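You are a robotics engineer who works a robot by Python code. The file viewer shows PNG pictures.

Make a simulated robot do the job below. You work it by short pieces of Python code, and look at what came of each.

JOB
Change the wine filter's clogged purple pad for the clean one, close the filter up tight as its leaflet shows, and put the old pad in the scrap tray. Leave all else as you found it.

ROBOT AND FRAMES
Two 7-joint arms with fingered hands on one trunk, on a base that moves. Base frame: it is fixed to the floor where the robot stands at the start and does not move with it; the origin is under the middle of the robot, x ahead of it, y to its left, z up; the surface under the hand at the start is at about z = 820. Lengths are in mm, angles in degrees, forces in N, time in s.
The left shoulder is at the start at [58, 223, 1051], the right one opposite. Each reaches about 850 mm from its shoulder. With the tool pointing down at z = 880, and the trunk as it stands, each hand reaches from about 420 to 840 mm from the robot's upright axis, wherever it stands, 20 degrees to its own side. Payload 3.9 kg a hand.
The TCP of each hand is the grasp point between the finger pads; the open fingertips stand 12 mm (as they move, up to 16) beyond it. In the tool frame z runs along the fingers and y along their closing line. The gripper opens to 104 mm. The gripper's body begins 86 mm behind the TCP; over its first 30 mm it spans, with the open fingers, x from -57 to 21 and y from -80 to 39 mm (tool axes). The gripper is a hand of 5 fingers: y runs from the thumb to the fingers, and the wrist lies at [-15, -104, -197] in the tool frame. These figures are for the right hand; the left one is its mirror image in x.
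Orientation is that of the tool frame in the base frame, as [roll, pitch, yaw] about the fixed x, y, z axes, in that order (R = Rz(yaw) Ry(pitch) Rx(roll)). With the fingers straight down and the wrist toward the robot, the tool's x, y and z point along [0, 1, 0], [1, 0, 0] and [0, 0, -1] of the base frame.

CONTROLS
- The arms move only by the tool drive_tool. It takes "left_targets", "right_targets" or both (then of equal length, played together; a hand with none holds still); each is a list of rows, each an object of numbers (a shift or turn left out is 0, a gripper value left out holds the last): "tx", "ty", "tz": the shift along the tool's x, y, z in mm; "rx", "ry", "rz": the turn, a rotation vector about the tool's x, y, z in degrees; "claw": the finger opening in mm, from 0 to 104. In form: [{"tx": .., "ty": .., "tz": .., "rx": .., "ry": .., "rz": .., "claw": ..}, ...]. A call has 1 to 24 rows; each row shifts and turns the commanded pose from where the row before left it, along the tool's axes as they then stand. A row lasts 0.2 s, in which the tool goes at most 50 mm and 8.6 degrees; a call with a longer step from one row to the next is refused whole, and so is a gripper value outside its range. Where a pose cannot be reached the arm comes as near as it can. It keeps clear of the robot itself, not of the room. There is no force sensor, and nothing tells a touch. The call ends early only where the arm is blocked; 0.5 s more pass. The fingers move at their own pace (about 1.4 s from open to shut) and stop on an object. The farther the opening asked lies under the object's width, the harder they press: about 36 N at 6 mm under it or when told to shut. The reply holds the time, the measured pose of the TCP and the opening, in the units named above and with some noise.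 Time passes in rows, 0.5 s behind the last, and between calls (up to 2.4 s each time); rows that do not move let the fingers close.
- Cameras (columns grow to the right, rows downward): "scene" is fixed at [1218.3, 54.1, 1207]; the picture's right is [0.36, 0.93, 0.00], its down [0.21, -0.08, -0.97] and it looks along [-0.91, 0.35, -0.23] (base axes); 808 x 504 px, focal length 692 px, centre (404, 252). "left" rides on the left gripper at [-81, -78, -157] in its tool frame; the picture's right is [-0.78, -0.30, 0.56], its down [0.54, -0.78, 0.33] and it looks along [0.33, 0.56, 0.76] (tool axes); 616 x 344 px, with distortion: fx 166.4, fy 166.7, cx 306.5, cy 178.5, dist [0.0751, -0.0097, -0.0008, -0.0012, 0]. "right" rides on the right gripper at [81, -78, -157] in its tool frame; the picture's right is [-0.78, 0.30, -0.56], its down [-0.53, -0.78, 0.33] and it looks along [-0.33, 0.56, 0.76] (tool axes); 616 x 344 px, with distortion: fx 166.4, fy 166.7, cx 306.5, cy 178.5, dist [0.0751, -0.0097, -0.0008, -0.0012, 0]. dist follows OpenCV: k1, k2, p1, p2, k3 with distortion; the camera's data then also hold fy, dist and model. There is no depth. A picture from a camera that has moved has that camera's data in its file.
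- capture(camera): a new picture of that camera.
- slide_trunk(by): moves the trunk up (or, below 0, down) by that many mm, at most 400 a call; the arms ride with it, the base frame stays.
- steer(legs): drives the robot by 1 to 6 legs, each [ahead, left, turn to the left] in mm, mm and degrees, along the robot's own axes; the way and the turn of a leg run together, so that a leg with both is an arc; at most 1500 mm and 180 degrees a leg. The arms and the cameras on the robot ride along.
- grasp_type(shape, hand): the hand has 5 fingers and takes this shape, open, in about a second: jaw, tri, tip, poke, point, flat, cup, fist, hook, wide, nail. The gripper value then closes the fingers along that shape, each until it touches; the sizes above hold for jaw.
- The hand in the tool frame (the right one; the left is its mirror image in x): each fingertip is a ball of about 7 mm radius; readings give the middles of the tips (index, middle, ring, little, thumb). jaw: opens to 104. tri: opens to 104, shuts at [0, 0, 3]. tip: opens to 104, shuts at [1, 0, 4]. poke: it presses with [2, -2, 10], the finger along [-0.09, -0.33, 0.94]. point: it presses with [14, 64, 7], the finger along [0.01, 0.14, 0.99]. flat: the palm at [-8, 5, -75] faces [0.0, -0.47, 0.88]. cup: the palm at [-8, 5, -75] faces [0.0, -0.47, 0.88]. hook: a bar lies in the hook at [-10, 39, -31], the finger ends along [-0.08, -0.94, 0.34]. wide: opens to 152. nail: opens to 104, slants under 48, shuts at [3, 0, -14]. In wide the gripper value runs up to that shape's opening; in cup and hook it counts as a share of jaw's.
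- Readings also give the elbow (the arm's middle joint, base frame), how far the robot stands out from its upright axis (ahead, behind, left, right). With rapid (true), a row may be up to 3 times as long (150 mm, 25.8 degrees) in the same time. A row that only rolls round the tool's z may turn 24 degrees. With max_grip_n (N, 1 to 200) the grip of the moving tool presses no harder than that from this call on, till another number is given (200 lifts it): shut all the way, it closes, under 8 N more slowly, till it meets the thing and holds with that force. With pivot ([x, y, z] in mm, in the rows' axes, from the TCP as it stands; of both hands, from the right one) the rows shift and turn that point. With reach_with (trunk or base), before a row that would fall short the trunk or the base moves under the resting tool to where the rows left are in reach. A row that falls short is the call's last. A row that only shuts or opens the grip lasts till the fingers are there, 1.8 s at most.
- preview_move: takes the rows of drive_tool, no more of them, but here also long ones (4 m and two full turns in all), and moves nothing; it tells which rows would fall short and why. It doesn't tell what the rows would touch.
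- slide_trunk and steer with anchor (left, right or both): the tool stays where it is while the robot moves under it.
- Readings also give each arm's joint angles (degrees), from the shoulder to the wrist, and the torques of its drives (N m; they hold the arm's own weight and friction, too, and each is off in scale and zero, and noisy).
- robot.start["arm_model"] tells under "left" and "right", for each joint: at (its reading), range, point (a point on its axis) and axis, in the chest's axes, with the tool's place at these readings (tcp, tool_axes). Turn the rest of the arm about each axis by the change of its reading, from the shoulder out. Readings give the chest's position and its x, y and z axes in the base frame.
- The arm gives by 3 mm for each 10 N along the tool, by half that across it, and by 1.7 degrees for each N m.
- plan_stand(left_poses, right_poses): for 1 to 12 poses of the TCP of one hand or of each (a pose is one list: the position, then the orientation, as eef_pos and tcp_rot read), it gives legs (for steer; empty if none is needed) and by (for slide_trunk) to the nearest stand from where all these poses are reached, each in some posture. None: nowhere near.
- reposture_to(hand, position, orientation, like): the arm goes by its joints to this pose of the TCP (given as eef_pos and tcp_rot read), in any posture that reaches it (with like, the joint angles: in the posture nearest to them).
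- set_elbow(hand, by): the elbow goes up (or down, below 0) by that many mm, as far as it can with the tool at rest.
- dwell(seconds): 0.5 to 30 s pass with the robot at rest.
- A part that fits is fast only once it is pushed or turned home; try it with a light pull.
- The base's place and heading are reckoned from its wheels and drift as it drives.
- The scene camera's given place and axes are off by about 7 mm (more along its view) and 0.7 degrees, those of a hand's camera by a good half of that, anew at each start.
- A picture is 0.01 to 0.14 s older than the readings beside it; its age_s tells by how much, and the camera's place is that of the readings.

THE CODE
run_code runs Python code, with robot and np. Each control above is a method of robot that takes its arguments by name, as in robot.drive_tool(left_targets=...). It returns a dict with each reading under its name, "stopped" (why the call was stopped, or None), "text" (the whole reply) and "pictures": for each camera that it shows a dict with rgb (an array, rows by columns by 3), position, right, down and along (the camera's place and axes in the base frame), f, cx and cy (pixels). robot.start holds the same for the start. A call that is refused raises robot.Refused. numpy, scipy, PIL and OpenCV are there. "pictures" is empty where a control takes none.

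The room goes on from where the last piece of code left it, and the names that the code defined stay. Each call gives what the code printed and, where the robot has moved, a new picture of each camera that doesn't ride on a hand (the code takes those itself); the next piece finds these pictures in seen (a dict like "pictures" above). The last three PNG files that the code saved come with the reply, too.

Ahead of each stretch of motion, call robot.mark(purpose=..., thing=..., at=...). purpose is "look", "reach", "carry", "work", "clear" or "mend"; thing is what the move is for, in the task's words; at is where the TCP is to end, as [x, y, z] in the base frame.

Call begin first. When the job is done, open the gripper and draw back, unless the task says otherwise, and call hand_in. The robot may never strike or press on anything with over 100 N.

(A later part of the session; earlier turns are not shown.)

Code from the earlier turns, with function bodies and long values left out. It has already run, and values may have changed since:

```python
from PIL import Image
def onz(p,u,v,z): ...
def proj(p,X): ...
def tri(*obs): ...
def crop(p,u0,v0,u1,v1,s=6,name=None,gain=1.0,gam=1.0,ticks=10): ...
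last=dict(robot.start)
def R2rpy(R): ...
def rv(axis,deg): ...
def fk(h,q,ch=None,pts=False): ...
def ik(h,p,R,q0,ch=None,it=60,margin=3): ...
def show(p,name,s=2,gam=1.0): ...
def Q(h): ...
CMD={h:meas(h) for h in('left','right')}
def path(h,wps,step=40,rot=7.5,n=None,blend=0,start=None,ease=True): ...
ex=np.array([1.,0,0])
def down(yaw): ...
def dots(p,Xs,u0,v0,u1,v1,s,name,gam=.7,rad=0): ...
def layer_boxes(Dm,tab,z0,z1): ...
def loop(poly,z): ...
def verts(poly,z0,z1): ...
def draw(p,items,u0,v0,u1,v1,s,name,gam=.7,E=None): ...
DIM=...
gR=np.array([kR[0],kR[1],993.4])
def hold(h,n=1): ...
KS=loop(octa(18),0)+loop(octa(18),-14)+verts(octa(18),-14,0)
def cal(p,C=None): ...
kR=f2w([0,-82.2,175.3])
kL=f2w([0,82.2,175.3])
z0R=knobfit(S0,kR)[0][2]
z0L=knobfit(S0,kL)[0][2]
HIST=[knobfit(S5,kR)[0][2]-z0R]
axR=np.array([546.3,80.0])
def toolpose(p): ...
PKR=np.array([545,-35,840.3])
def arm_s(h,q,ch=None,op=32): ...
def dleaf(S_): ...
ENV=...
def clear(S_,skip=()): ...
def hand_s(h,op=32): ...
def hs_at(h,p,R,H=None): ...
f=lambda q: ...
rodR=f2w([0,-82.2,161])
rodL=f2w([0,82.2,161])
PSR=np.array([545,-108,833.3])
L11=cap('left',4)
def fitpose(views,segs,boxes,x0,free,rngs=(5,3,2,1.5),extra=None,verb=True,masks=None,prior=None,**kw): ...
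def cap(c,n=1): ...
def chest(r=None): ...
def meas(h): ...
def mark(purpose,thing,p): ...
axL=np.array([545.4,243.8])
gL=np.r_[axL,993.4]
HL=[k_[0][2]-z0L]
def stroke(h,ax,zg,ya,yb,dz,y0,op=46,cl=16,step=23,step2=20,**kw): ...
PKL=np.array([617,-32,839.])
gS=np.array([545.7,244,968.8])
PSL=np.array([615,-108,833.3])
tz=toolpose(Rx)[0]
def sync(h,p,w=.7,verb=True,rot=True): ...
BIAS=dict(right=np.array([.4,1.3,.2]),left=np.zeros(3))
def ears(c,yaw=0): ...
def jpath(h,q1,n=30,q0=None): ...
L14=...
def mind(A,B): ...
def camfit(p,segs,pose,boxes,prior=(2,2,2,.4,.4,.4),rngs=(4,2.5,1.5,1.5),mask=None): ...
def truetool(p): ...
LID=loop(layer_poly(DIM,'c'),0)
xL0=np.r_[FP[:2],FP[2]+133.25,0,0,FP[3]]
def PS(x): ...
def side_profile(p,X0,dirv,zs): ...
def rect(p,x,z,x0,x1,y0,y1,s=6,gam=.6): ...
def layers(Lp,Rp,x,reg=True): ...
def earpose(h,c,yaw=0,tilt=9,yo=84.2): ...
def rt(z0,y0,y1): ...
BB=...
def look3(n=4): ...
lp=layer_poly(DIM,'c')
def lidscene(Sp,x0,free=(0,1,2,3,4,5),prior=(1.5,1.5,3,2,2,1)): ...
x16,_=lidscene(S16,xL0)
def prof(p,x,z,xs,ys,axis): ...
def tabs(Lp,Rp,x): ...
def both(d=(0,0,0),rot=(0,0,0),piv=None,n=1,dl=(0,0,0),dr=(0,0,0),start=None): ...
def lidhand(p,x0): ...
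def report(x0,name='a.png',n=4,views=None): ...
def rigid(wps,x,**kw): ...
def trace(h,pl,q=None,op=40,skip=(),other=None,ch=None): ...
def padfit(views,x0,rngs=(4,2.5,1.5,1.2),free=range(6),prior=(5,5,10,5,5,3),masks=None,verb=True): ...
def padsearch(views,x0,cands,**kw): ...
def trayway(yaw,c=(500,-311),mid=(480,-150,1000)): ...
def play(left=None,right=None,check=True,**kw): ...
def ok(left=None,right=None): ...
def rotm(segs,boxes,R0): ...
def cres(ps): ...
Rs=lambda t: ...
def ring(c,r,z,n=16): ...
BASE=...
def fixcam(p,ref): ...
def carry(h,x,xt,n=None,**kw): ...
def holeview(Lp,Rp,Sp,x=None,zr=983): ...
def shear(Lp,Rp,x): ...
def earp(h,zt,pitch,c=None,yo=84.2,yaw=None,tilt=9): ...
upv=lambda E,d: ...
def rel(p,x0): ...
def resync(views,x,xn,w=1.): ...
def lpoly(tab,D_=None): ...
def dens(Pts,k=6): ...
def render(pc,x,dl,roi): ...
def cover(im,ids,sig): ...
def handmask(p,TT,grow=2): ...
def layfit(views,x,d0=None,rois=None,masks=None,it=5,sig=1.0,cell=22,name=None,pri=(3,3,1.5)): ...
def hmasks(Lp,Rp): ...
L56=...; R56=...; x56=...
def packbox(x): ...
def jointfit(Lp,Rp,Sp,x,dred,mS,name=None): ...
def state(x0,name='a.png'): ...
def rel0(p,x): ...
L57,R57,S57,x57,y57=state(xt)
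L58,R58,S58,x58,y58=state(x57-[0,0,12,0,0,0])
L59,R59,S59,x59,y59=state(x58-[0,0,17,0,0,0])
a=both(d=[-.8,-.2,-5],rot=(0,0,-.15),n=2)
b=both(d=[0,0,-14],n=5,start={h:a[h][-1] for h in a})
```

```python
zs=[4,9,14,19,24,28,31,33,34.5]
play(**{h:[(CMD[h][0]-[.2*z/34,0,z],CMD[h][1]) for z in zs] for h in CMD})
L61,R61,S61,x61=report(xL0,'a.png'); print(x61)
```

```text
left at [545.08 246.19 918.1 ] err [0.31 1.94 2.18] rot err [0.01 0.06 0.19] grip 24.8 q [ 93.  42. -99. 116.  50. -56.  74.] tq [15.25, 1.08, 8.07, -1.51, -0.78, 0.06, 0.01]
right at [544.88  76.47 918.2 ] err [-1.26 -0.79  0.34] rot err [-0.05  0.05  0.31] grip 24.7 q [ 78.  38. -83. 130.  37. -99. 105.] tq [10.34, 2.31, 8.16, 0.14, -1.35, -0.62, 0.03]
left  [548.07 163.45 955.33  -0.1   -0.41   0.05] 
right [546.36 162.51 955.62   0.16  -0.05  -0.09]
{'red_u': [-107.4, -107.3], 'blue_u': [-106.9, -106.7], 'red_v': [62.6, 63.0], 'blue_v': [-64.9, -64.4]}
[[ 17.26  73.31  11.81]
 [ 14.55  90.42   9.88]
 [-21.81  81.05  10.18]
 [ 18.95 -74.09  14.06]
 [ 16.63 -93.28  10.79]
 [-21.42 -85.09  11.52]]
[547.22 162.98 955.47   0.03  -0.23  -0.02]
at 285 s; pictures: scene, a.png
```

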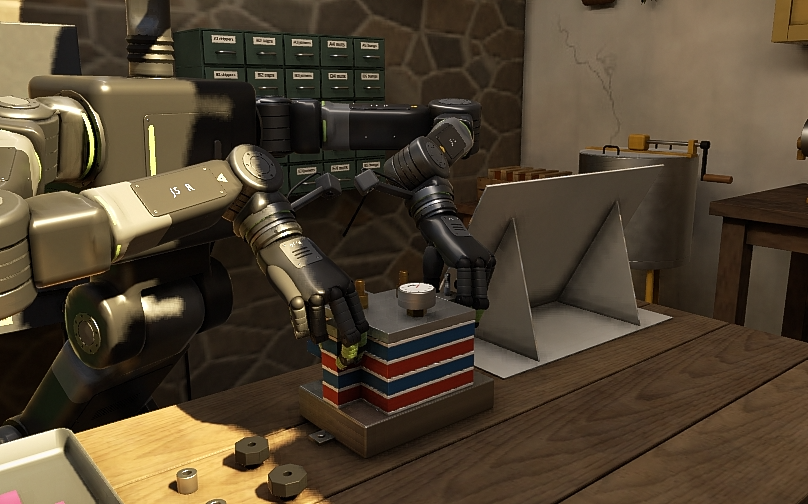

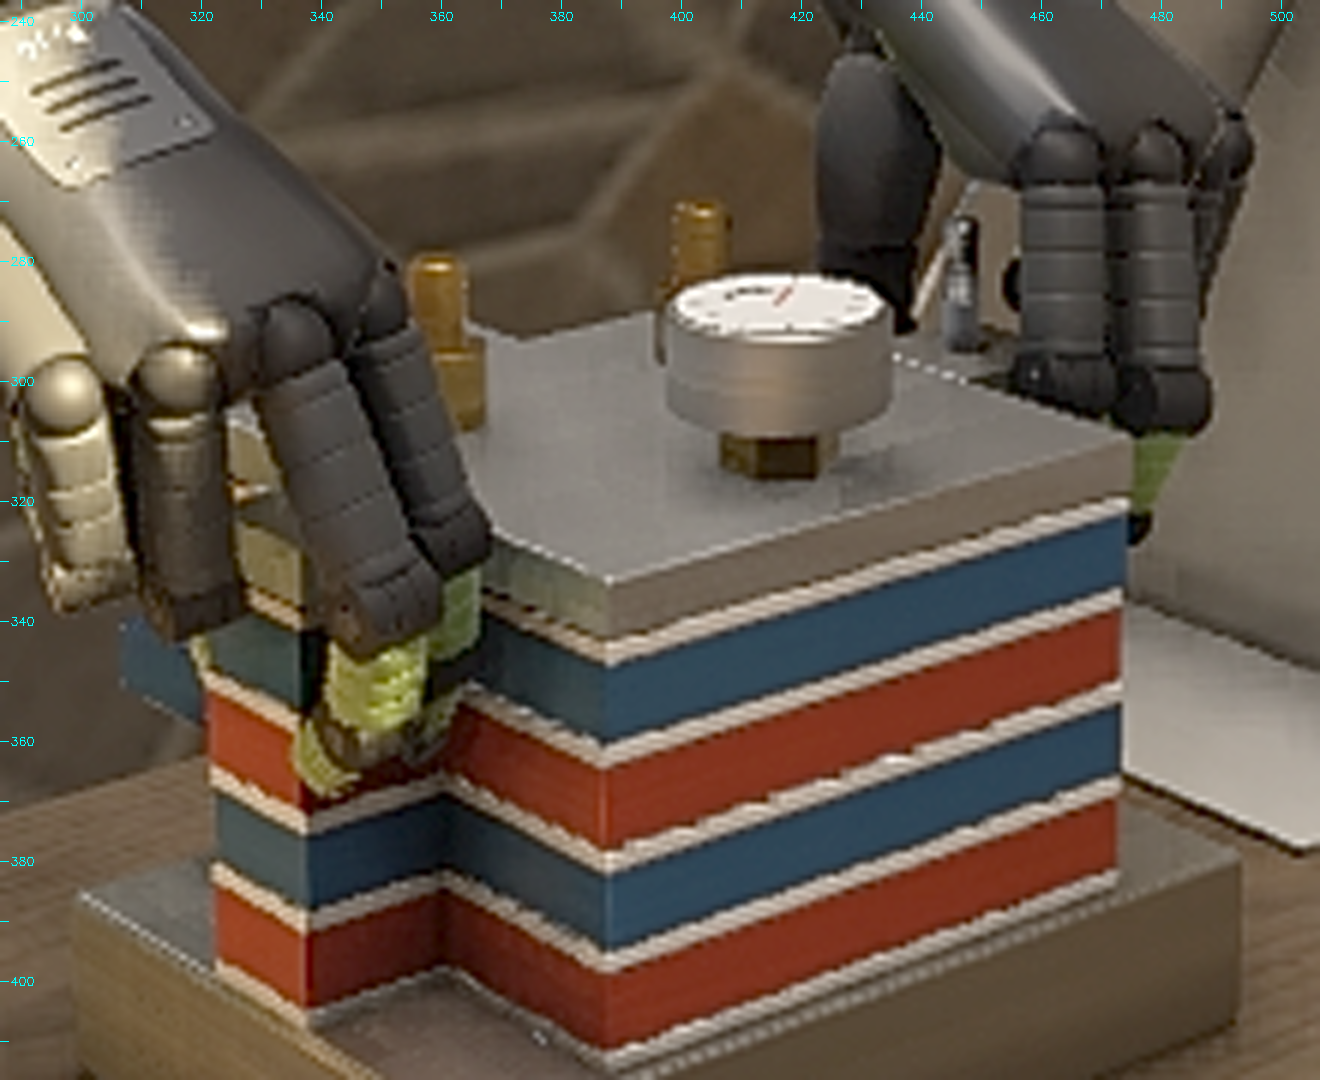

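```python
print('L11',toolpose(L11)[0],R2rpy(toolpose(L11)[1]),'L14',toolpose(L14)[0]); print(dict(gS=gS,PSR=PSR,PSL=PSL,PKR=PKR,PKL=PKL,axR=axR,axL=axL,gR=gR,gL=gL,rodR=rodR,rodL=rodL,kR=kR,kL=kL,z0R=z0R,z0L=z0L,tz=tz))
print(HIST); print(HL)
print(KS if len(str(KS))<300 else len(KS))
for nm in('R4','R5','R6','R7','R9','R10','R11','R12','R13'): p=globals()[nm]; print(nm,toolpose(p)[0].round(1),round(np.degrees(np.arctan2(toolpose(p)[1][1,1],toolpose(p)[1][0,1]))))
```

```text
L11 [ 296.    712.65 1230.8 ] [174.03 -24.88 125.35] L14 [ 438.88  239.45 1175.21]
{'gS': array([545.7, 244. , 968.8]), 'PSR': array([ 545. , -108. ,  833.3]), 'PSL': array([ 615. , -108. ,  833.3]), 'PKR': array([545. , -35. , 840.3]), 'PKL': array([617., -32., 839.]), 'axR': array([546.3,  80. ]), 'axL': array([545.4, 243.8]), 'gR': array([546.32,  80.31, 993.4 ]), 'gL': array([545.4, 243.8, 993.4]), 'rodR': array([545.82,  79.67, 983.07]), 'rodL': array([546.05, 244.07, 983.07]), 'kR': array([545.82,  79.67, 997.37]), 'kL': array([546.05, 244.07, 997.37]), 'z0R': np.float64(997.3580817920862), 'z0L': np.float64(997.3471724282973), 'tz': array([ 614.44, -108.56,  832.64])}
[np.float64(0.41848802354456893), np.float64(1.1154267613005686), np.float64(1.571639256493313), np.float64(2.24042382108928), np.float64(2.6749350467963495), np.float64(3.3809998887859365), np.float64(3.8224288647791127), np.float64(4.52485609013263), np.float64(4.915267068625667), np.float64(7.378968566953745)]
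[np.float64(1.0258688148098827), np.float64(1.3853507958988303), np.float64(2.3128057619900346), np.float64(2.944979841567033), np.float64(3.716484837254484), np.float64(3.925696306172881), np.float64(4.941724766195534), np.float64(8.955273949719754)]
24
R4 [545.2  79.7 993.4] -112
R5 [542.5  80.4 993.3] 45
R6 [ 546.5   79.3 1026.2] 47
R7 [545.6 -32.8 840.6] 30
R9 [545.4 -33.2 900.3] 30
R10 [ 543.8 -106.7  908.4] 10
R11 [ 685.8  -44.4 1008.2] 28
R12 [ 545.5  244.6 1049.8] -60
R13 [ 615.4 -104.6  906.5] 30
at 285 s; pictures: none, as the robot has not moved
```

```python
ENV['stack']=([440,63,820],[616,261,956]); ENV.pop('pack',None); ENV.pop('clean',None); ENV['gauge']=([560,135,950],[615,190,1000])
pR,RR=CMD['right']; pL,RL=CMD['left']
sL=np.array([614.6,-108.2,833.3])
PR=path('right',[(pR+[0,-8,12],RR),(pR+[0,-20,70],RR),((590,-60,960),down(15)),(sL+[0,0,55],down(20))],blend=20,step=36)
d,qs=trace('right',PR+[(sL,down(20))],skip=('stack','rodR','parts')); print(d,qs[::2].round().astype(int).tolist(),f(qs[-1]),fk('right',qs[-1],None,True)[2][3])
b=path('right',[(sL+[0,0,60],down(20)),((560,100,1060),down(20)),((546,244,1030),down(20)),((546,244,968.8),down(20))],start=(sL,down(20)),blend=25)
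d,q2=trace('right',b,q=qs[-1],skip=('parts','stack','rodL')); print(d,f(q2[-1]))
def sweepq(ax,q,y0,ys):
    o={}
    for tgt in ys:
        qq=q
        for y in np.linspace(y0,tgt,int(abs(tgt-y0)/10)+2):
            qq,e=ik('right',np.r_[ax,993.4],down(y),qq,None,40,margin=1); o[round(y)]=(qq,e)
    return dict(sorted(o.items()))
sw=sweepq(rodL[:2],q2[-1],20,(-71,125)); print([(k,f(v[0]),round(v[1])) for k,v in list(sw.items())[::3]])
SW=np.concatenate([arm_s('right',v[0],None,46)[0] for v in list(sw.values())[::2]])
res_=[]
for u in(300,360,420,480):
  for v in(400,460,520):
    for z in(1100,1160,1220):
      for yw in(0,30):
        q,e=ik('left',np.array([u,v,z]),down(yw),Q('left'),None,60)
        if e<.5:
            S_=arm_s('left',q,None,42)[0]; res_.append((round(mind(S_,SW)),round(dleaf(S_)),u,v,z,yw,f(q)))
for r_ in sorted([r_ for r_ in res_ if r_[0]>45 and r_[1]>45],key=lambda r_:np.linalg.norm(np.array(r_[2:5])-pL))[:12]: print(r_)
```

```text
{'rodL': 154, 'rack': 68, 'tray': 36, 'gauge': 49, 'leaf': 199, 'ikerr': 0} [[79, 39, -82, 131, 39, -100, 105], [85, 46, -76, 134, 50, -100, 97], [83, 60, -76, 133, 53, -88, 78], [78, 70, -78, 130, 52, -74, 64], [73, 75, -81, 125, 49, -62, 58]] [67, 73, -84, 122, 40, -56, 62] [ 396.84 -425.54 1099.78]
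{'rodR': 41, 'rack': 72, 'tray': 52, 'gauge': 14, 'leaf': 71, 'ikerr': 0} [90, 10, -84, 99, 51, -93, 84]
[(-71, [110, -19, -110, 51, 102, -114, 152], 0), (-44, [104, -10, -97, 70, 78, -114, 136], 0), (-16, [94, -2, -84, 86, 57, -114, 113], 0), (11, [93, 7, -82, 97, 53, -101, 91], 0), (39, [92, 15, -81, 101, 57, -83, 65], 0), (68, [90, 20, -78, 98, 70, -68, 30], 0), (96, [88, 19, -75, 88, 91, -67, -12], 0), (125, [87, 12, -71, 72, 106, -80, -49], 0)]
(53, 110, 360, 400, 1100, 0, [125, 80, -89, 133, 94, -80, 38])
(68, 111, 360, 400, 1100, 30, [124, 72, -86, 138, 84, -97, 75])
(72, 58, 420, 460, 1100, 0, [121, 76, -93, 117, 92, -75, 26])
(47, 59, 420, 460, 1100, 30, [121, 71, -91, 123, 78, -89, 63])
(59, 69, 480, 460, 1160, 0, [124, 63, -92, 101, 95, -78, 23])
(59, 68, 480, 460, 1160, 30, [125, 58, -92, 106, 81, -91, 58])
(98, 110, 360, 460, 1100, 0, [124, 86, -90, 126, 95, -79, 24])
(89, 111, 360, 460, 1100, 30, [123, 80, -88, 132, 82, -93, 62])
(65, 142, 360, 400, 1160, 30, [131, 68, -83, 130, 92, -102, 72])
(95, 161, 300, 400, 1100, 0, [128, 91, -84, 141, 101, -85, 36])
(64, 97, 420, 460, 1160, 0, [127, 72, -89, 111, 97, -82, 24])
(88, 98, 420, 460, 1160, 30, [127, 67, -88, 116, 84, -95, 59])
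at 285 s; pictures: none, as the robot has not moved
```

```python
LP=(np.array([400,430,1120.]),down(0))
PL=[(pL+[0,3,4],RL),(pL+[0,4,16],RL)]; PL+=path('left',[(pL+[-4,5,100],RL),((500,255,1120),rv(ex,-4)@down(0)),LP],start=PL[-1],blend=30,step=38,ease=False); PL=PL[:-1]+[((PL[-2][0]+PL[-1][0])/2,PL[-1][1]),PL[-1]]
PR=[(pR+[0,-3,4],RR),(pR+[0,-6,16],RR)]; PR+=path('right',[(pR+[0,-25,70],RR),((590,-70,975),down(18)),(sL+[0,0,85],down(20)),(sL+[0,0,45],down(20))],start=PR[-1],blend=20,step=36,ease=False); PR=PR[:-1]+[((PR[-2][0]+PR[-1][0])/2,PR[-1][1]),PR[-1]]
dl,ql=trace('left',PL,skip=('stack','rodL'),op=42); dr,qr_=trace('right',PR,skip=('stack','rodR'),op=42); print(dl,dr,len(PL),len(PR))
print([round(dleaf(arm_s('left',q,None,42)[0])) for q in ql])
if dl['leaf']>=12 and dl['ikerr']==0 and dr['ikerr']==0 and ok(left=PL,right=PR+[PR[-1]]*0) if len(PL)==len(PR) else (dl['leaf']>=12 and ok(left=PL) and ok(right=PR)):
    mark('clear','upper plates, pads and lid',PR[3][0])
    play(left=hold('left')+PL[:4],right=hold('right')+PR[:4],lc=[42],rc=[42],quiet=True)
    mark('reach','sleeve',sL); play(left=PL[4:],right=PR[4:],rc=[38],max_grip_n=16)
    L62,R62,S62=look3(4)
    dots(R62,[sL*[1,1,0]+[0,0,838.2]],230,150,400,300,7,'a.png',rad=10); crop(S62,290,250,510,460,5,'b.png',gam=.6); show(L62,'c.png',2,.7)
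```

```text
{'rodR': 148, 'rack': 328, 'tray': 417, 'parts': 256, 'gauge': 43, 'leaf': 12, 'ikerr': 0} {'rodL': 150, 'rack': 82, 'tray': 59, 'parts': 21, 'gauge': 47, 'leaf': 193, 'ikerr': 0} 14 12
[12, 12, 13, 15, 27, 37, 59, 53, 40, 45, 57, 71, 78, 86]
left at [ 399.62  431.22 1121.  ] err [-0.38  1.22  1.  ] rot err [-0.1 -0.1  0. ] grip 42.9 q [119.  75. -84. 122.  94. -80.  31.] tq [9.0, -6.53, 6.95, -2.69, -0.23, 0.54, 0.03]
right at [ 613.66 -111.74  876.2 ] err [-0.94 -3.54 -2.1 ] rot err [-0.16  0.15 -0.  ] grip 36.2 q [ 72.  75. -82. 124.  48. -60.  58.] tq [7.28, 4.18, 8.67, 1.08, -0.69, 0.26, 0.04]
at 291 s; pictures: scene, a.png, b.png, c.png
```

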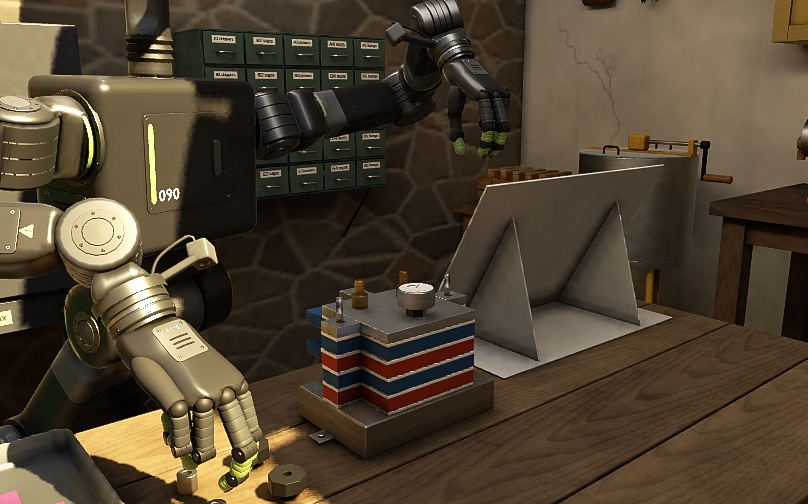

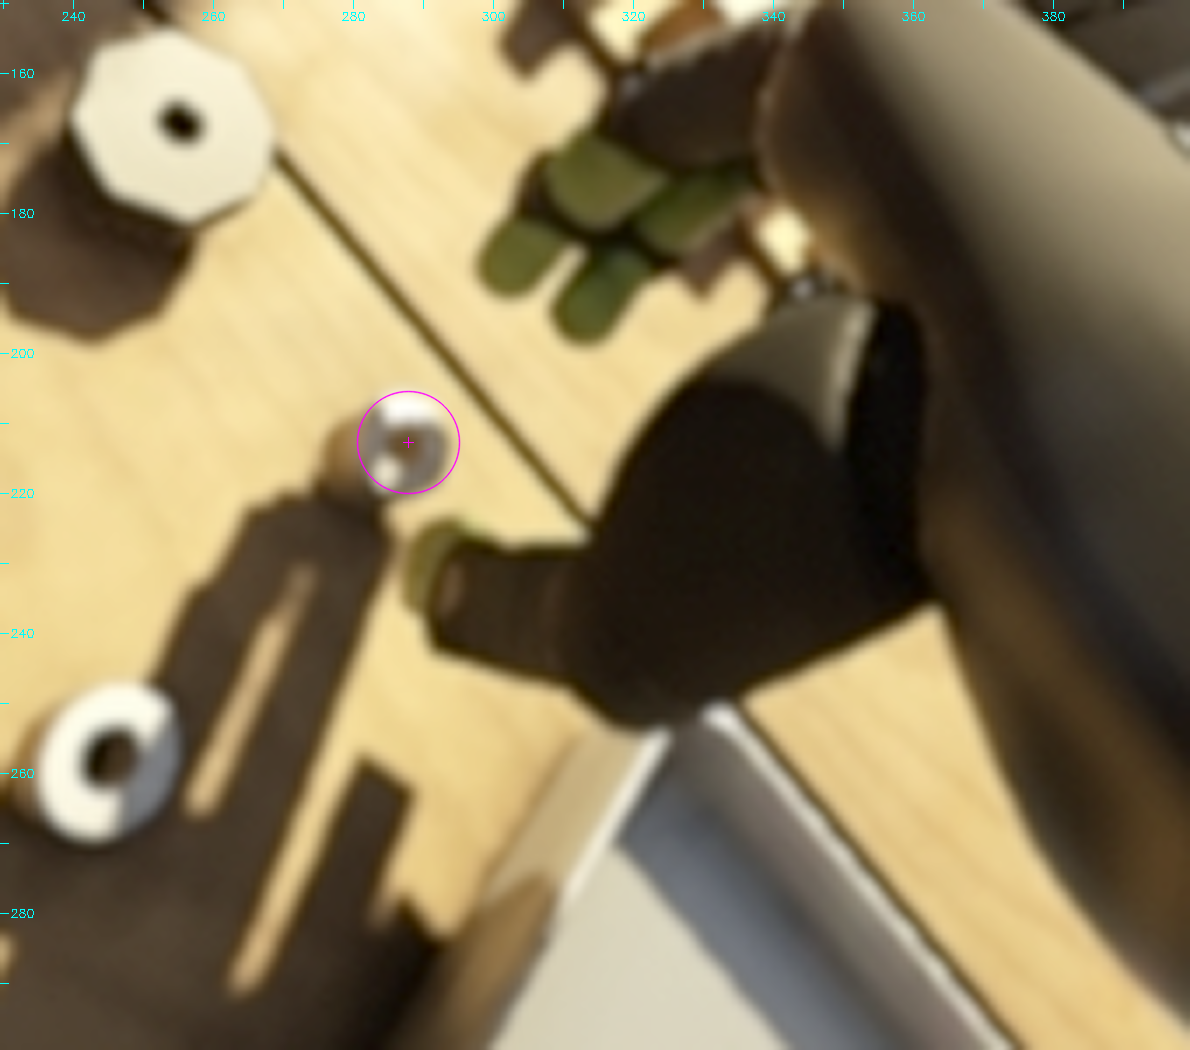

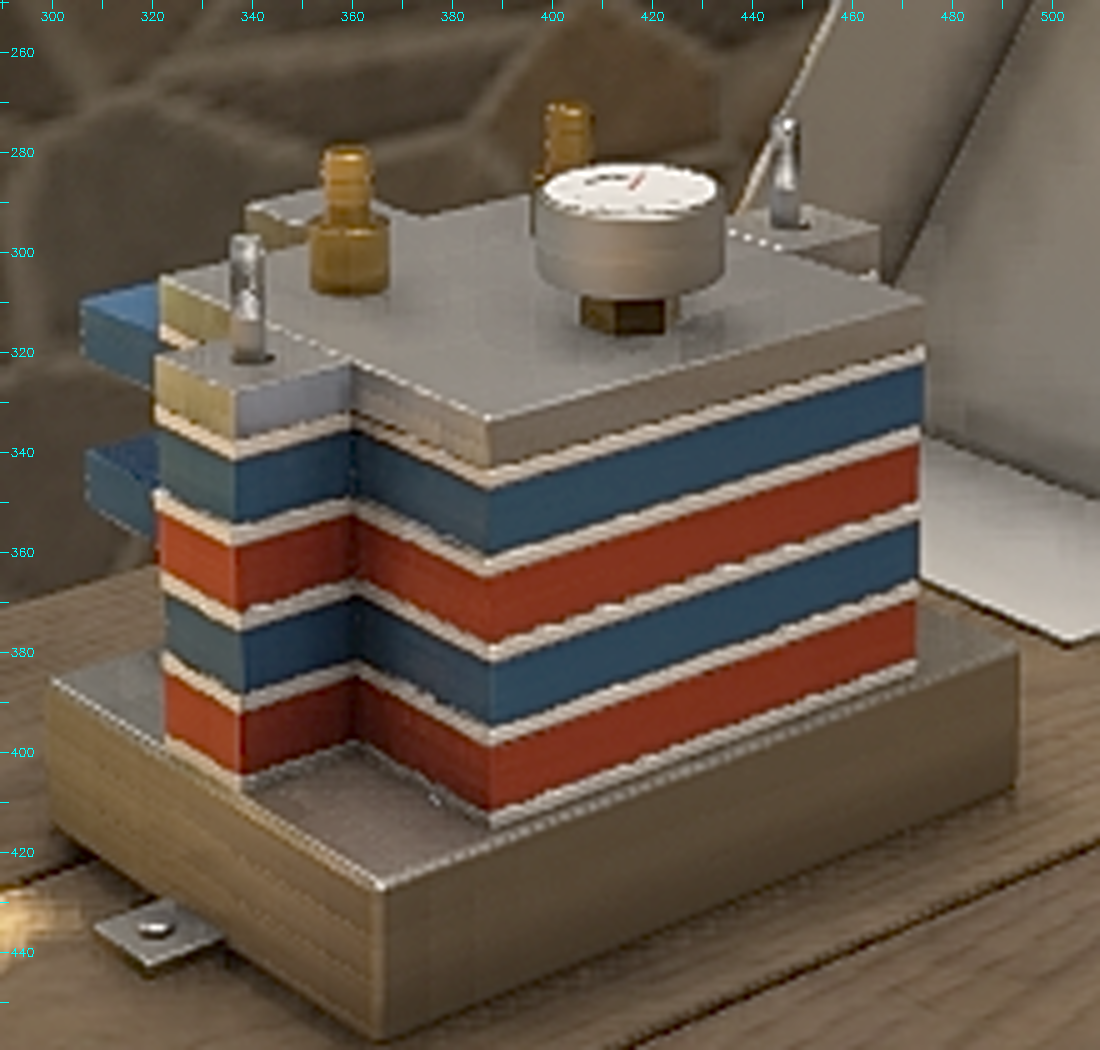

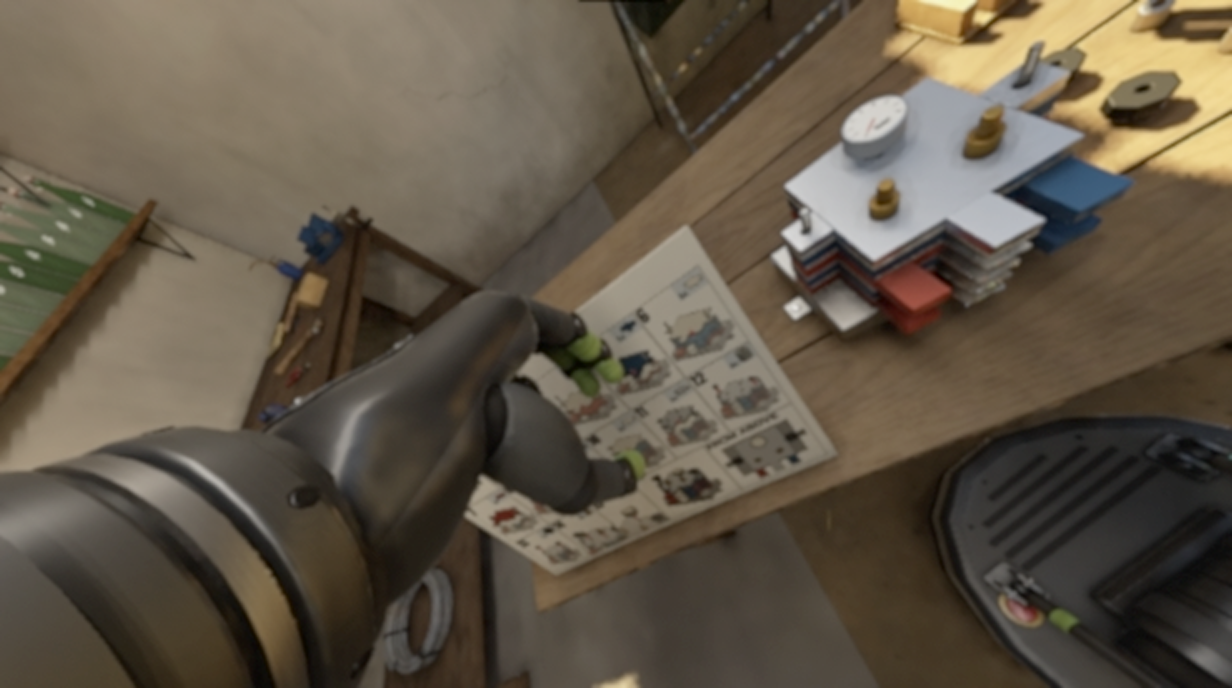

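```python
c=onz(cal(R62),287.4,212.7,838.2); pt=toolpose(R62)[0]; print(c,pt,meas('right')[0])
CMD['right']=((pt+meas('right')[0]+BIAS['right'])/2,CMD['right'][1])
g=np.r_[c[:2]+(CMD['right'][0]-pt)[:2]*.5,833.6]
dn=path('right',[(g+[0,0,22],down(20)),(g,down(20))],step=16,blend=5)
play(right=dn+[dn[-1]],rc=[None]*len(dn)+[8],max_grip_n=16)
R63=cap('right',3); print(last['right_fingertips'])
a=crop(R63,270,170,350,250,7,None,gam=.8)
YS=45
b=path('right',[(g+[0,0,50],down(20)),((575,-10,1010),down(28)),((535,150,1040),down(YS)),((545,238,1030),down(YS)),((546,244,1008),down(YS))],blend=25,step=40)
d,qs=trace('right',b+[(np.r_[rodL[:2],968.8],down(YS))],skip=('parts','stack','rodL'),op=20,other=arm_s('left',Q('left'))[0]); print(d,f(qs[-1]))
print([{k:round(v) for k,v in clear(np.array([[*(p-[0,0,4]),14]])).items() if k in('stack','rodR','rodL','gauge')} for p,R in b[2:]])
Image.fromarray(a).save('a.png')
```

```text
[ 614.   -107.73  838.2 ] [ 613.43 -108.42  876.47] [ 613.66 -111.74  876.2 ]
right at [ 614.16 -109.59  834.3 ] err [ 0.   -1.36  0.7 ] rot err [-0.16  0.15 -0.  ] grip 12.9 q [ 67.  73. -84. 122.  41. -56.  61.] tq [7.3, 5.05, 8.54, 2.28, -0.7, 0.29, 0.04]
[[9.2, 11.5, 3.8], [-9.2, 13.7, 3.8], [-25.0, -7.3, -59.7], [-34.7, -8.0, -66.2], [0.4, -13.8, 2.1]]
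{'rodR': 32, 'rack': 82, 'tray': 52, 'gauge': 19, 'leaf': 62, 'ikerr': 0, 'other': 139} [88, 16, -81, 101, 55, -78, 58]
[{'rodR': 151, 'rodL': 311, 'stack': 130, 'gauge': 205}, {'rodR': 127, 'rodL': 287, 'stack': 108, 'gauge': 180}, {'rodR': 103, 'rodL': 264, 'stack': 87, 'gauge': 158}, {'rodR': 79, 'rodL': 240, 'stack': 73, 'gauge': 134}, {'rodR': 49, 'rodL': 207, 'stack': 56, 'gauge': 101}, {'rodR': 26, 'rodL': 172, 'stack': 49, 'gauge': 67}, {'rodR': 28, 'rodL': 139, 'stack': 55, 'gauge': 37}, {'rodR': 50, 'rodL': 108, 'stack': 62, 'gauge': 24}, {'rodR': 80, 'rodL': 76, 'stack': 64, 'gauge': 27}, {'rodR': 111, 'rodL': 46, 'stack': 60, 'gauge': 23}, {'rodR': 141, 'rodL': 22, 'stack': 50, 'gauge': 38}, {'rodR': 146, 'rodL': 6, 'stack': 34, 'gauge': 42}]
at 293 s; pictures: scene, a.png
```

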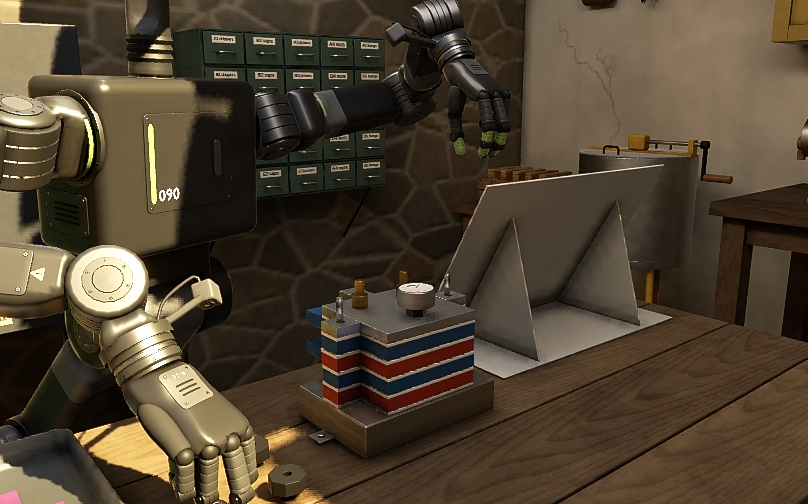

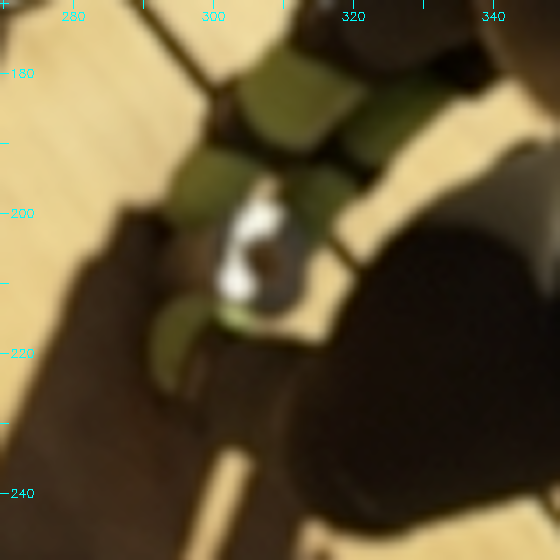

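```python
nL,e1=tri((cal(L61),336.5,178.5),(cal(S62),403,270.5)) if False else tri((cal(L62),443,92.5),(cal(R56),0,0)) if False else (None,None)
o,R=PS(x56)
nl=tri((cal(L56),336,178),(cal(R56),161,117.5)); nr=tri((cal(L56),447,120),(cal(R56),271.5,177.5)); gg=tri((cal(L56),345,103),(cal(R56),264,102.5))
for n_ in(nl,nr,gg): print(R.T@(n_[0]-o),n_[1])
NL,NR,GG=[xL0[:3]+R.T@(n_[0]-o) for n_ in(nl,nr,gg)]
ENV['nipL']=([NL[0]-7,NL[1]-7,955],[NL[0]+7,NL[1]+7,NL[2]]); ENV['nipR']=([NR[0]-7,NR[1]-7,955],[NR[0]+7,NR[1]+7,NR[2]]); ENV['gauge']=([GG[0]-19,GG[1]-19,955],[GG[0]+19,GG[1]+19,GG[2]])
for nm,ax in(('L',rodL),('R',rodR)):
    print(nm,[(y,round(min(v for k,v in clear(hs_at('right',np.r_[ax[:2],968.8],down(y),hand_s('right',36))).items() if k in('nipL','nipR','gauge','leaf')))) for y in range(-60,121,15)])
pt,Rt=toolpose(R63); c=onz(cal(R63),307.3,206.3,838.2); print('sleeve top in tool',Rt.T@(c-pt))
```

```text
[-30.26  33.7   33.26] [array([0.3, 0.5]), array([ 0.4, -0.6])]
[-29.59 -34.62  32.06] [array([0.1, 0.2]), array([ 0.1, -0.1])]
[29.86  0.07 34.76] [array([0.1, 0.1]), array([ 0. , -0.1])]
L [(-60, 10), (-45, 15), (-30, 21), (-15, 18), (0, 21), (15, 19), (30, 10), (45, 3), (60, -1), (75, 3), (90, 12), (105, 11), (120, 15)]
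R [(-60, -1), (-45, 3), (-30, 10), (-15, 19), (0, 30), (15, 34), (30, 23), (45, 15), (60, 10), (75, 9), (90, 5), (105, -3), (120, 2)]
sleeve top in tool [-2.76  2.5  -4.21]
at 293 s; pictures: none, as the robot has not moved
```

```python
YS=18
b=path('right',[(g+[0,0,50],down(20)),((575,-10,1012),down(20)),((540,150,1040),down(YS)),((545,238,1030),down(YS)),((545.6,244.8,1004),down(YS))],blend=25,step=40)
d,qs=trace('right',b+[(np.r_[rodL[:2],968.8],down(YS))],skip=('parts','stack','rodL'),op=20); print(d,f(qs[-1]))
mark('carry','sleeve',np.r_[rodL[:2],968.8])
if d['ikerr']==0 and ok(right=b):
    play(right=b)
    L64,R64,S64=look3(5)
    def partview(Lp,Rp,Sp,ax,name='a.png'):
        u,v=proj(cal(Sp),ax+[0,0,8]).astype(int); a=crop(Sp,u-28,v-30,u+28,v+26,11,None,gam=.55)
        b_=crop(Rp,275,178,331,234,11,None,gam=.7); u,v=proj(cal(Lp),ax+[0,0,8]).astype(int); c_=crop(Lp,u-28,max(0,v-28),u+28,max(0,v-28)+56,11,None,gam=.7)
        Image.fromarray(np.hstack([a,b_,c_])).save(name)
    partview(L64,R64,S64,rodL); print(toolpose(R64)[0],meas('right')[0],last['right_fingertips'])
```

```text
{'rodR': 35, 'rack': 82, 'tray': 52, 'gauge': 27, 'nipL': 20, 'nipR': 38, 'leaf': 70, 'ikerr': 0} [90, 9, -84, 98, 50, -94, 85]
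right at [ 544.64  244.86 1003.8 ] err [-0.96  0.06 -0.2 ] rot err [-0.13  0.06 -0.  ] grip 13.2 q [ 93.   9. -81.  98.  54. -97.  84.] tq [12.55, 0.38, 9.09, 0.53, -0.89, 0.02, 0.01]
[ 544.25  246.73 1003.98] [ 544.64  244.86 1003.8 ] [[8.5, 10.3, 2.4], [-7.3, 14.4, 2.3], [-25.3, -4.1, -64.9], [-36.9, -5.9, -71.0], [0.4, -13.8, 2.1]]
at 297 s; pictures: scene, a.png
```

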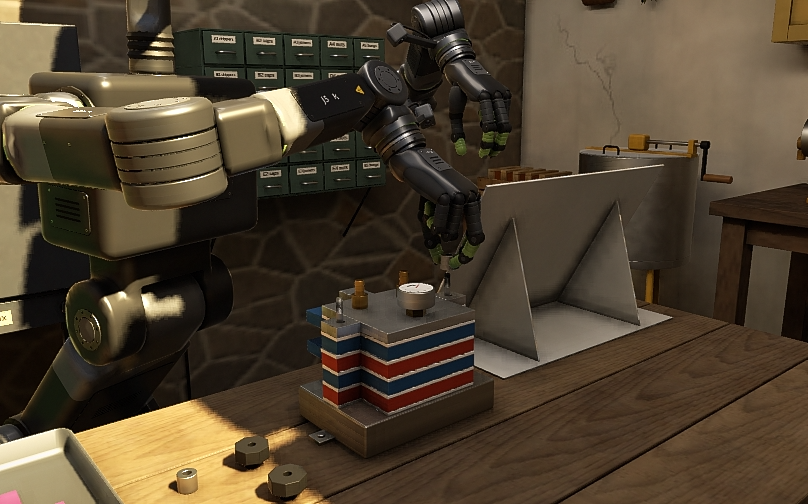

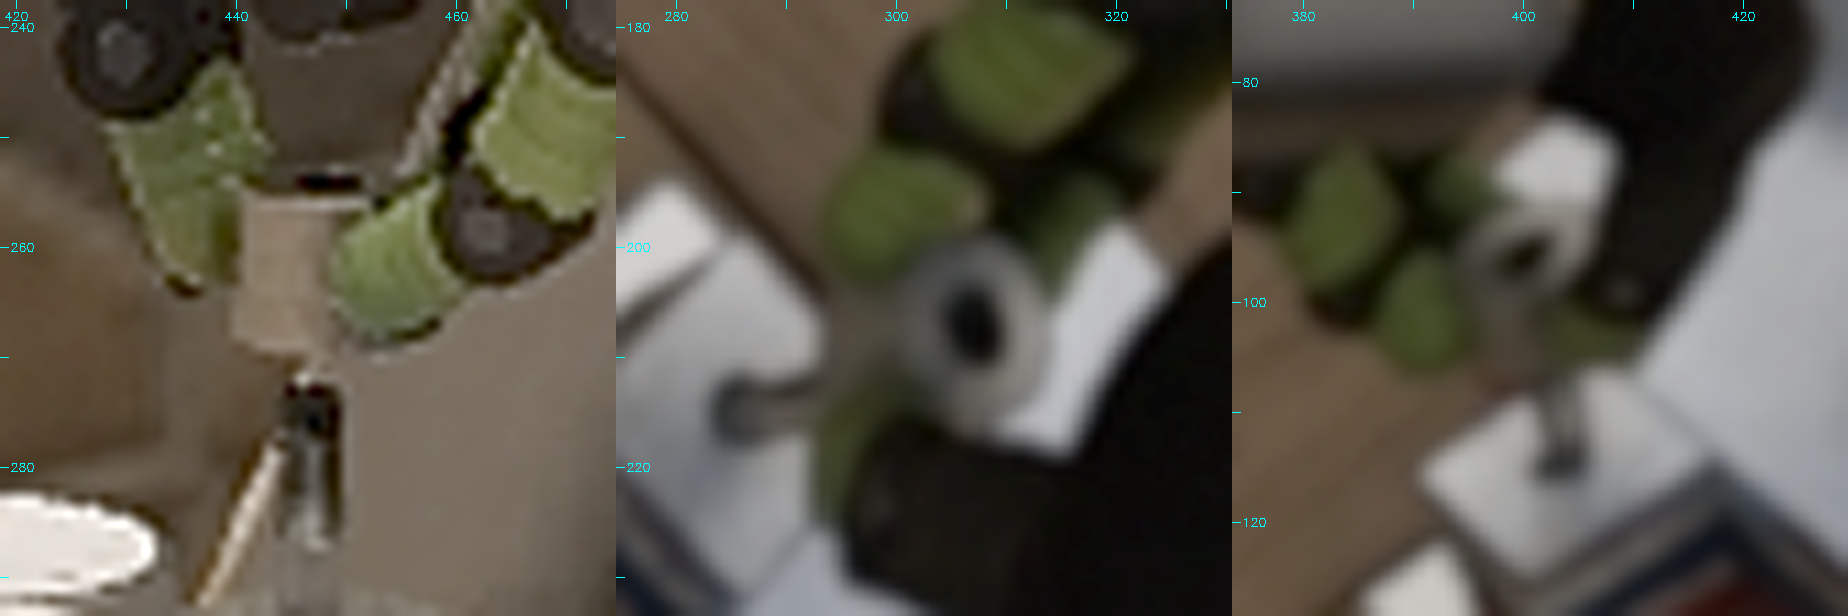

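```python
LIDV=LID+[v for i,v in enumerate(verts(lp,-11,0)) if i in(0,1)]
xl,E=fitpose([S62],LIDV,BB,xL0+[.5,.3,0,0,0,0],[0,1,2,5],rngs=(2,1.3),spacing=1.5,prior=np.array([.7,.7,1,1,1,.4])/.5); print(x16-xL0)
xLid=xL0+np.r_[.5,.4,0,0,0,0]
def armmask(p,h='right',grow=3):
    return handmask(dict(p,cam='x') if False else p,{h:meas(h)},grow) if p['cam']!=h else None
FULL=LID+[(tuple(np.array(a)+[0,0,-94.8+43.5]),tuple(np.array(b)+[0,0,-94.8+43.5])) for a,b in BASE]+loop([tuple(q) for q in lpoly('l')],-35.3)[7:10]+loop([tuple(q) for q in lpoly('r')],-15.3)[7:10]+loop([tuple(q) for q in lpoly('l')],-75.3)[7:10]
FB=layer_boxes(DIM,'c',-94.5,-.1)[:2]+[([-106,-14,-15],[-66,14,-.1]),([-106,36.3,-51],[-66,64,-35.5]),([-106,-64,-31],[-66,-36.3,-15.5]),([-106,36.3,-91],[-66,64,-75.5])]+[([11,-19,0],[49,19,35])]
E1=camfit(R64,FULL,PS(xLid),FB,rngs=(4,2.5,1.5)); E2=camfit(L62,FULL,PS(xLid),FB,rngs=(4,2.5,1.5))
draw(R64,[(FULL+ring((0,82.2),3.75,27.8),PS(xLid),FB)],200,150,420,344,5,'a.png',gam=.7,E=E1); draw(L62,[(FULL+ring((-.5,81.8),3.75,27.8)+ring((-.5,-82.6),3.75,27.8),PS(xLid),FB)],375,10,580,180,6,'b.png',gam=.7,E=E2)
L64f=fixcam(L64,L62); print(L64['position']-L62['position'])
print(tri((cal(S64),448.3,254.0),(cal(R64),306.9,207.2),(cal(L64f),399.8,95.7)))
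```

```text
fit [551.12 158.61 957.87   0.     0.    -0.04] n [198] med [0.1] sd [1.23 0.97 0.53 0.13]
[0.75 0.4  0.38 0.1  0.22 0.08]
right camfit [ 0.92  0.85 -0.13 -0.41  0.16  0.06] 173 med 0.18
left camfit [ 1.56 -0.4   0.16  0.29 -0.04  0.22] 206 med 0.11
[ 0.75  1.96 -1.5 ]
(array([ 546.23,  244.74, 1009.38]), [array([-0.4,  0.1]), array([0.1, 0.2]), array([-0.5,  0.1])])
at 297 s; pictures: a.png, b.png
```

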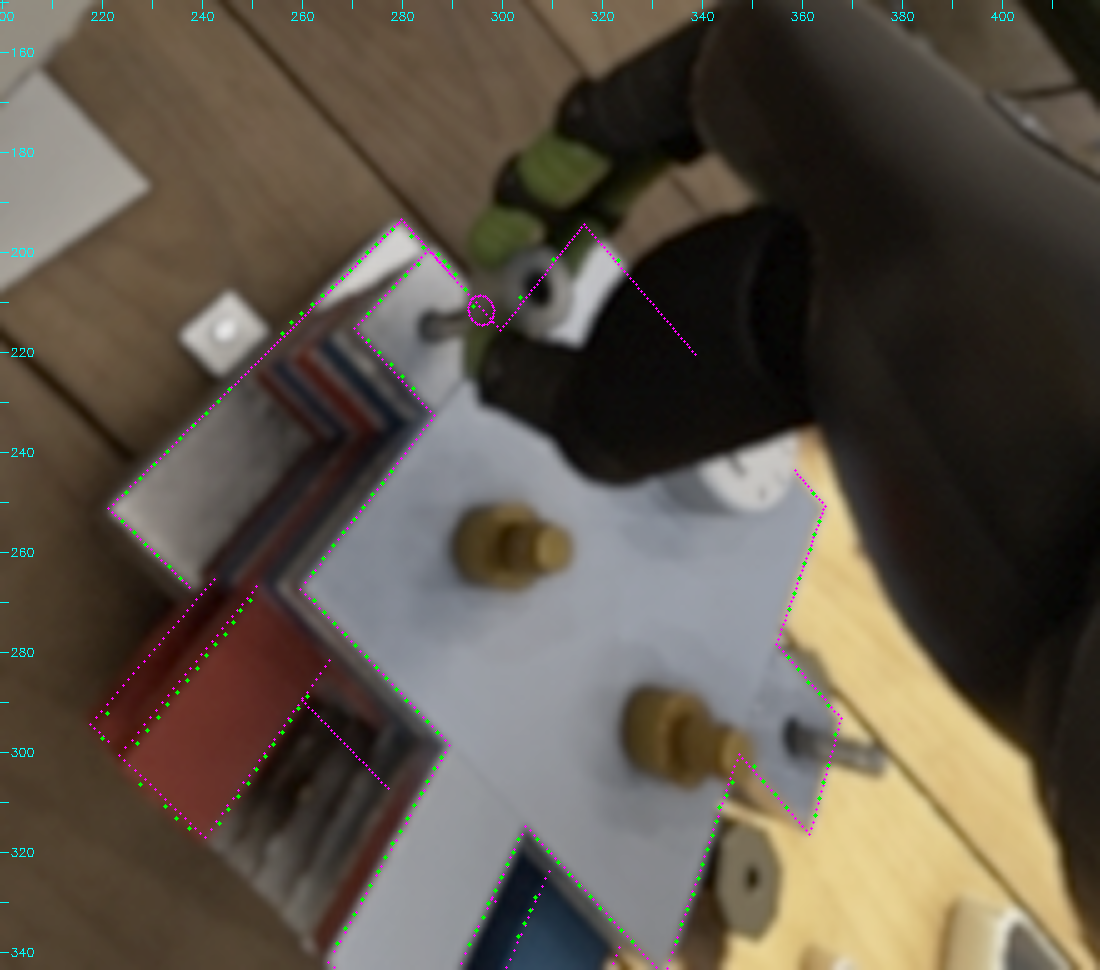

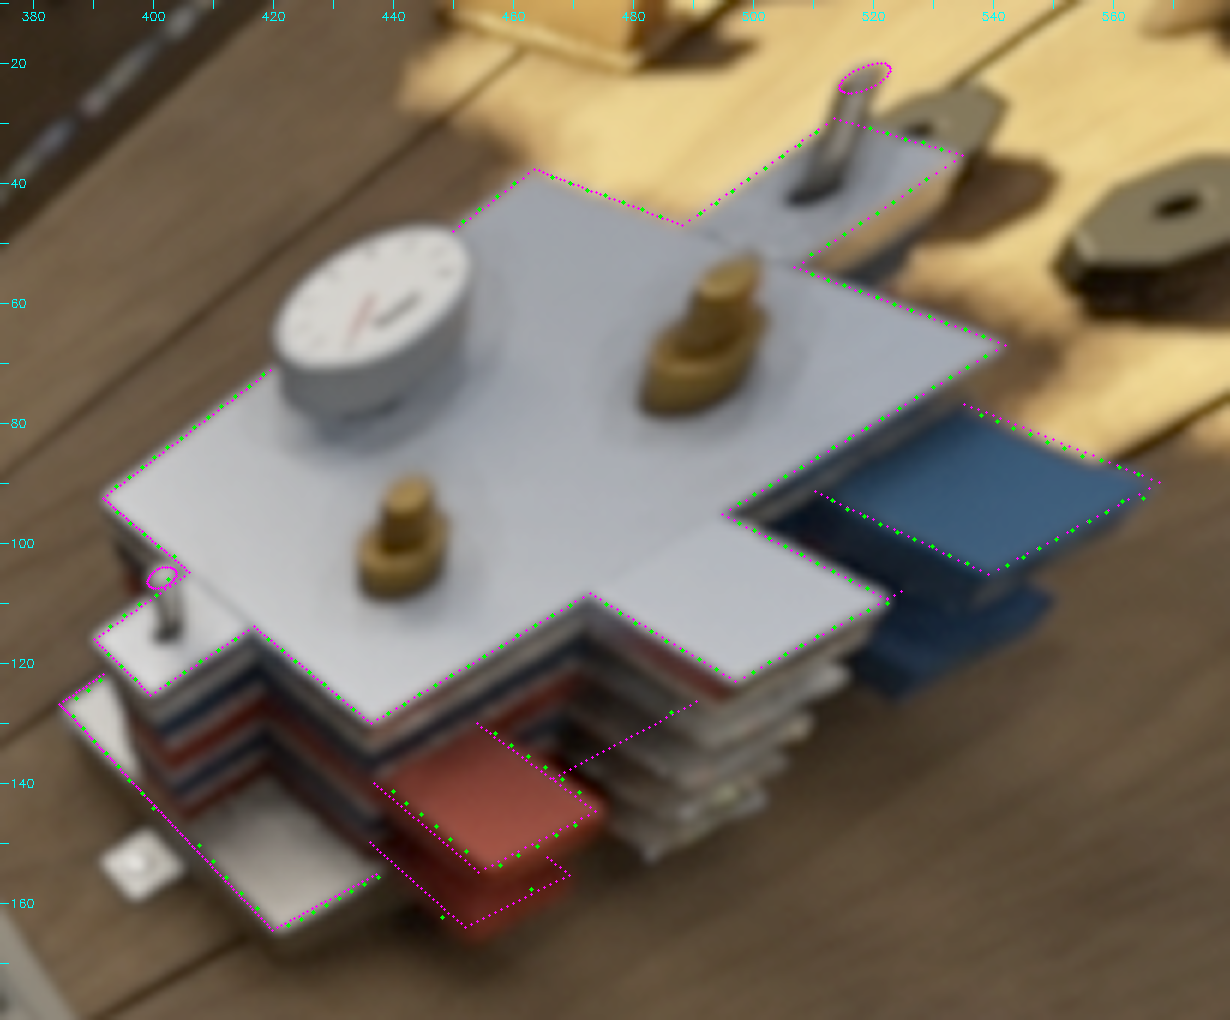

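```python
def cyl(p,c,ax,r=10,h=18,hole=4.4):
    ax=np.array(ax,float); ax/=np.linalg.norm(ax); e1=np.cross(ax,cal(p)['position']-c); e1/=np.linalg.norm(e1); e2=np.cross(e1,ax)
    A=np.linspace(0,2*np.pi,25); C=lambda cc,r_,A_:[(tuple(cc+r_*(np.cos(a)*e1+np.sin(a)*e2)),tuple(cc+r_*(np.cos(b)*e1+np.sin(b)*e2))) for a,b in zip(A_[:-1],A_[1:])]
    return C(c,r,A)+C(c,hole,A[::2])+C(c-h*ax,r,np.linspace(0,np.pi,13))+[(tuple(c+s*r*e1),tuple(c+s*r*e1-h*ax)) for s in(1,-1)]
I0=(np.zeros(3),np.eye(3))
def cylview(views,c,ax,rod,name='a.png',r=10,h=18,gam=.7):
    ims=[]
    for p in views:
        u,v=proj(cal(p),c-[0,0,14]).astype(int); w=24
        bx=(u-w,max(0,v-w),u+w,max(0,v-w)+2*w); ims.append(np.vstack([crop(p,*bx,12,None,gam=gam),draw(p,[(cyl(p,c,ax,r,h)+cyl(p,rod,[0,0,1],3.75,27.8,.1),I0,[])],*bx,12,None,gam=gam)]))
    Image.fromarray(np.hstack(ims)).save(name)
cylview((S64,R64,L64f),np.array([546.5,245.0,1009.4]),[.04,.04,1],rodL)
```

```text
at 297 s; pictures: a.png
```

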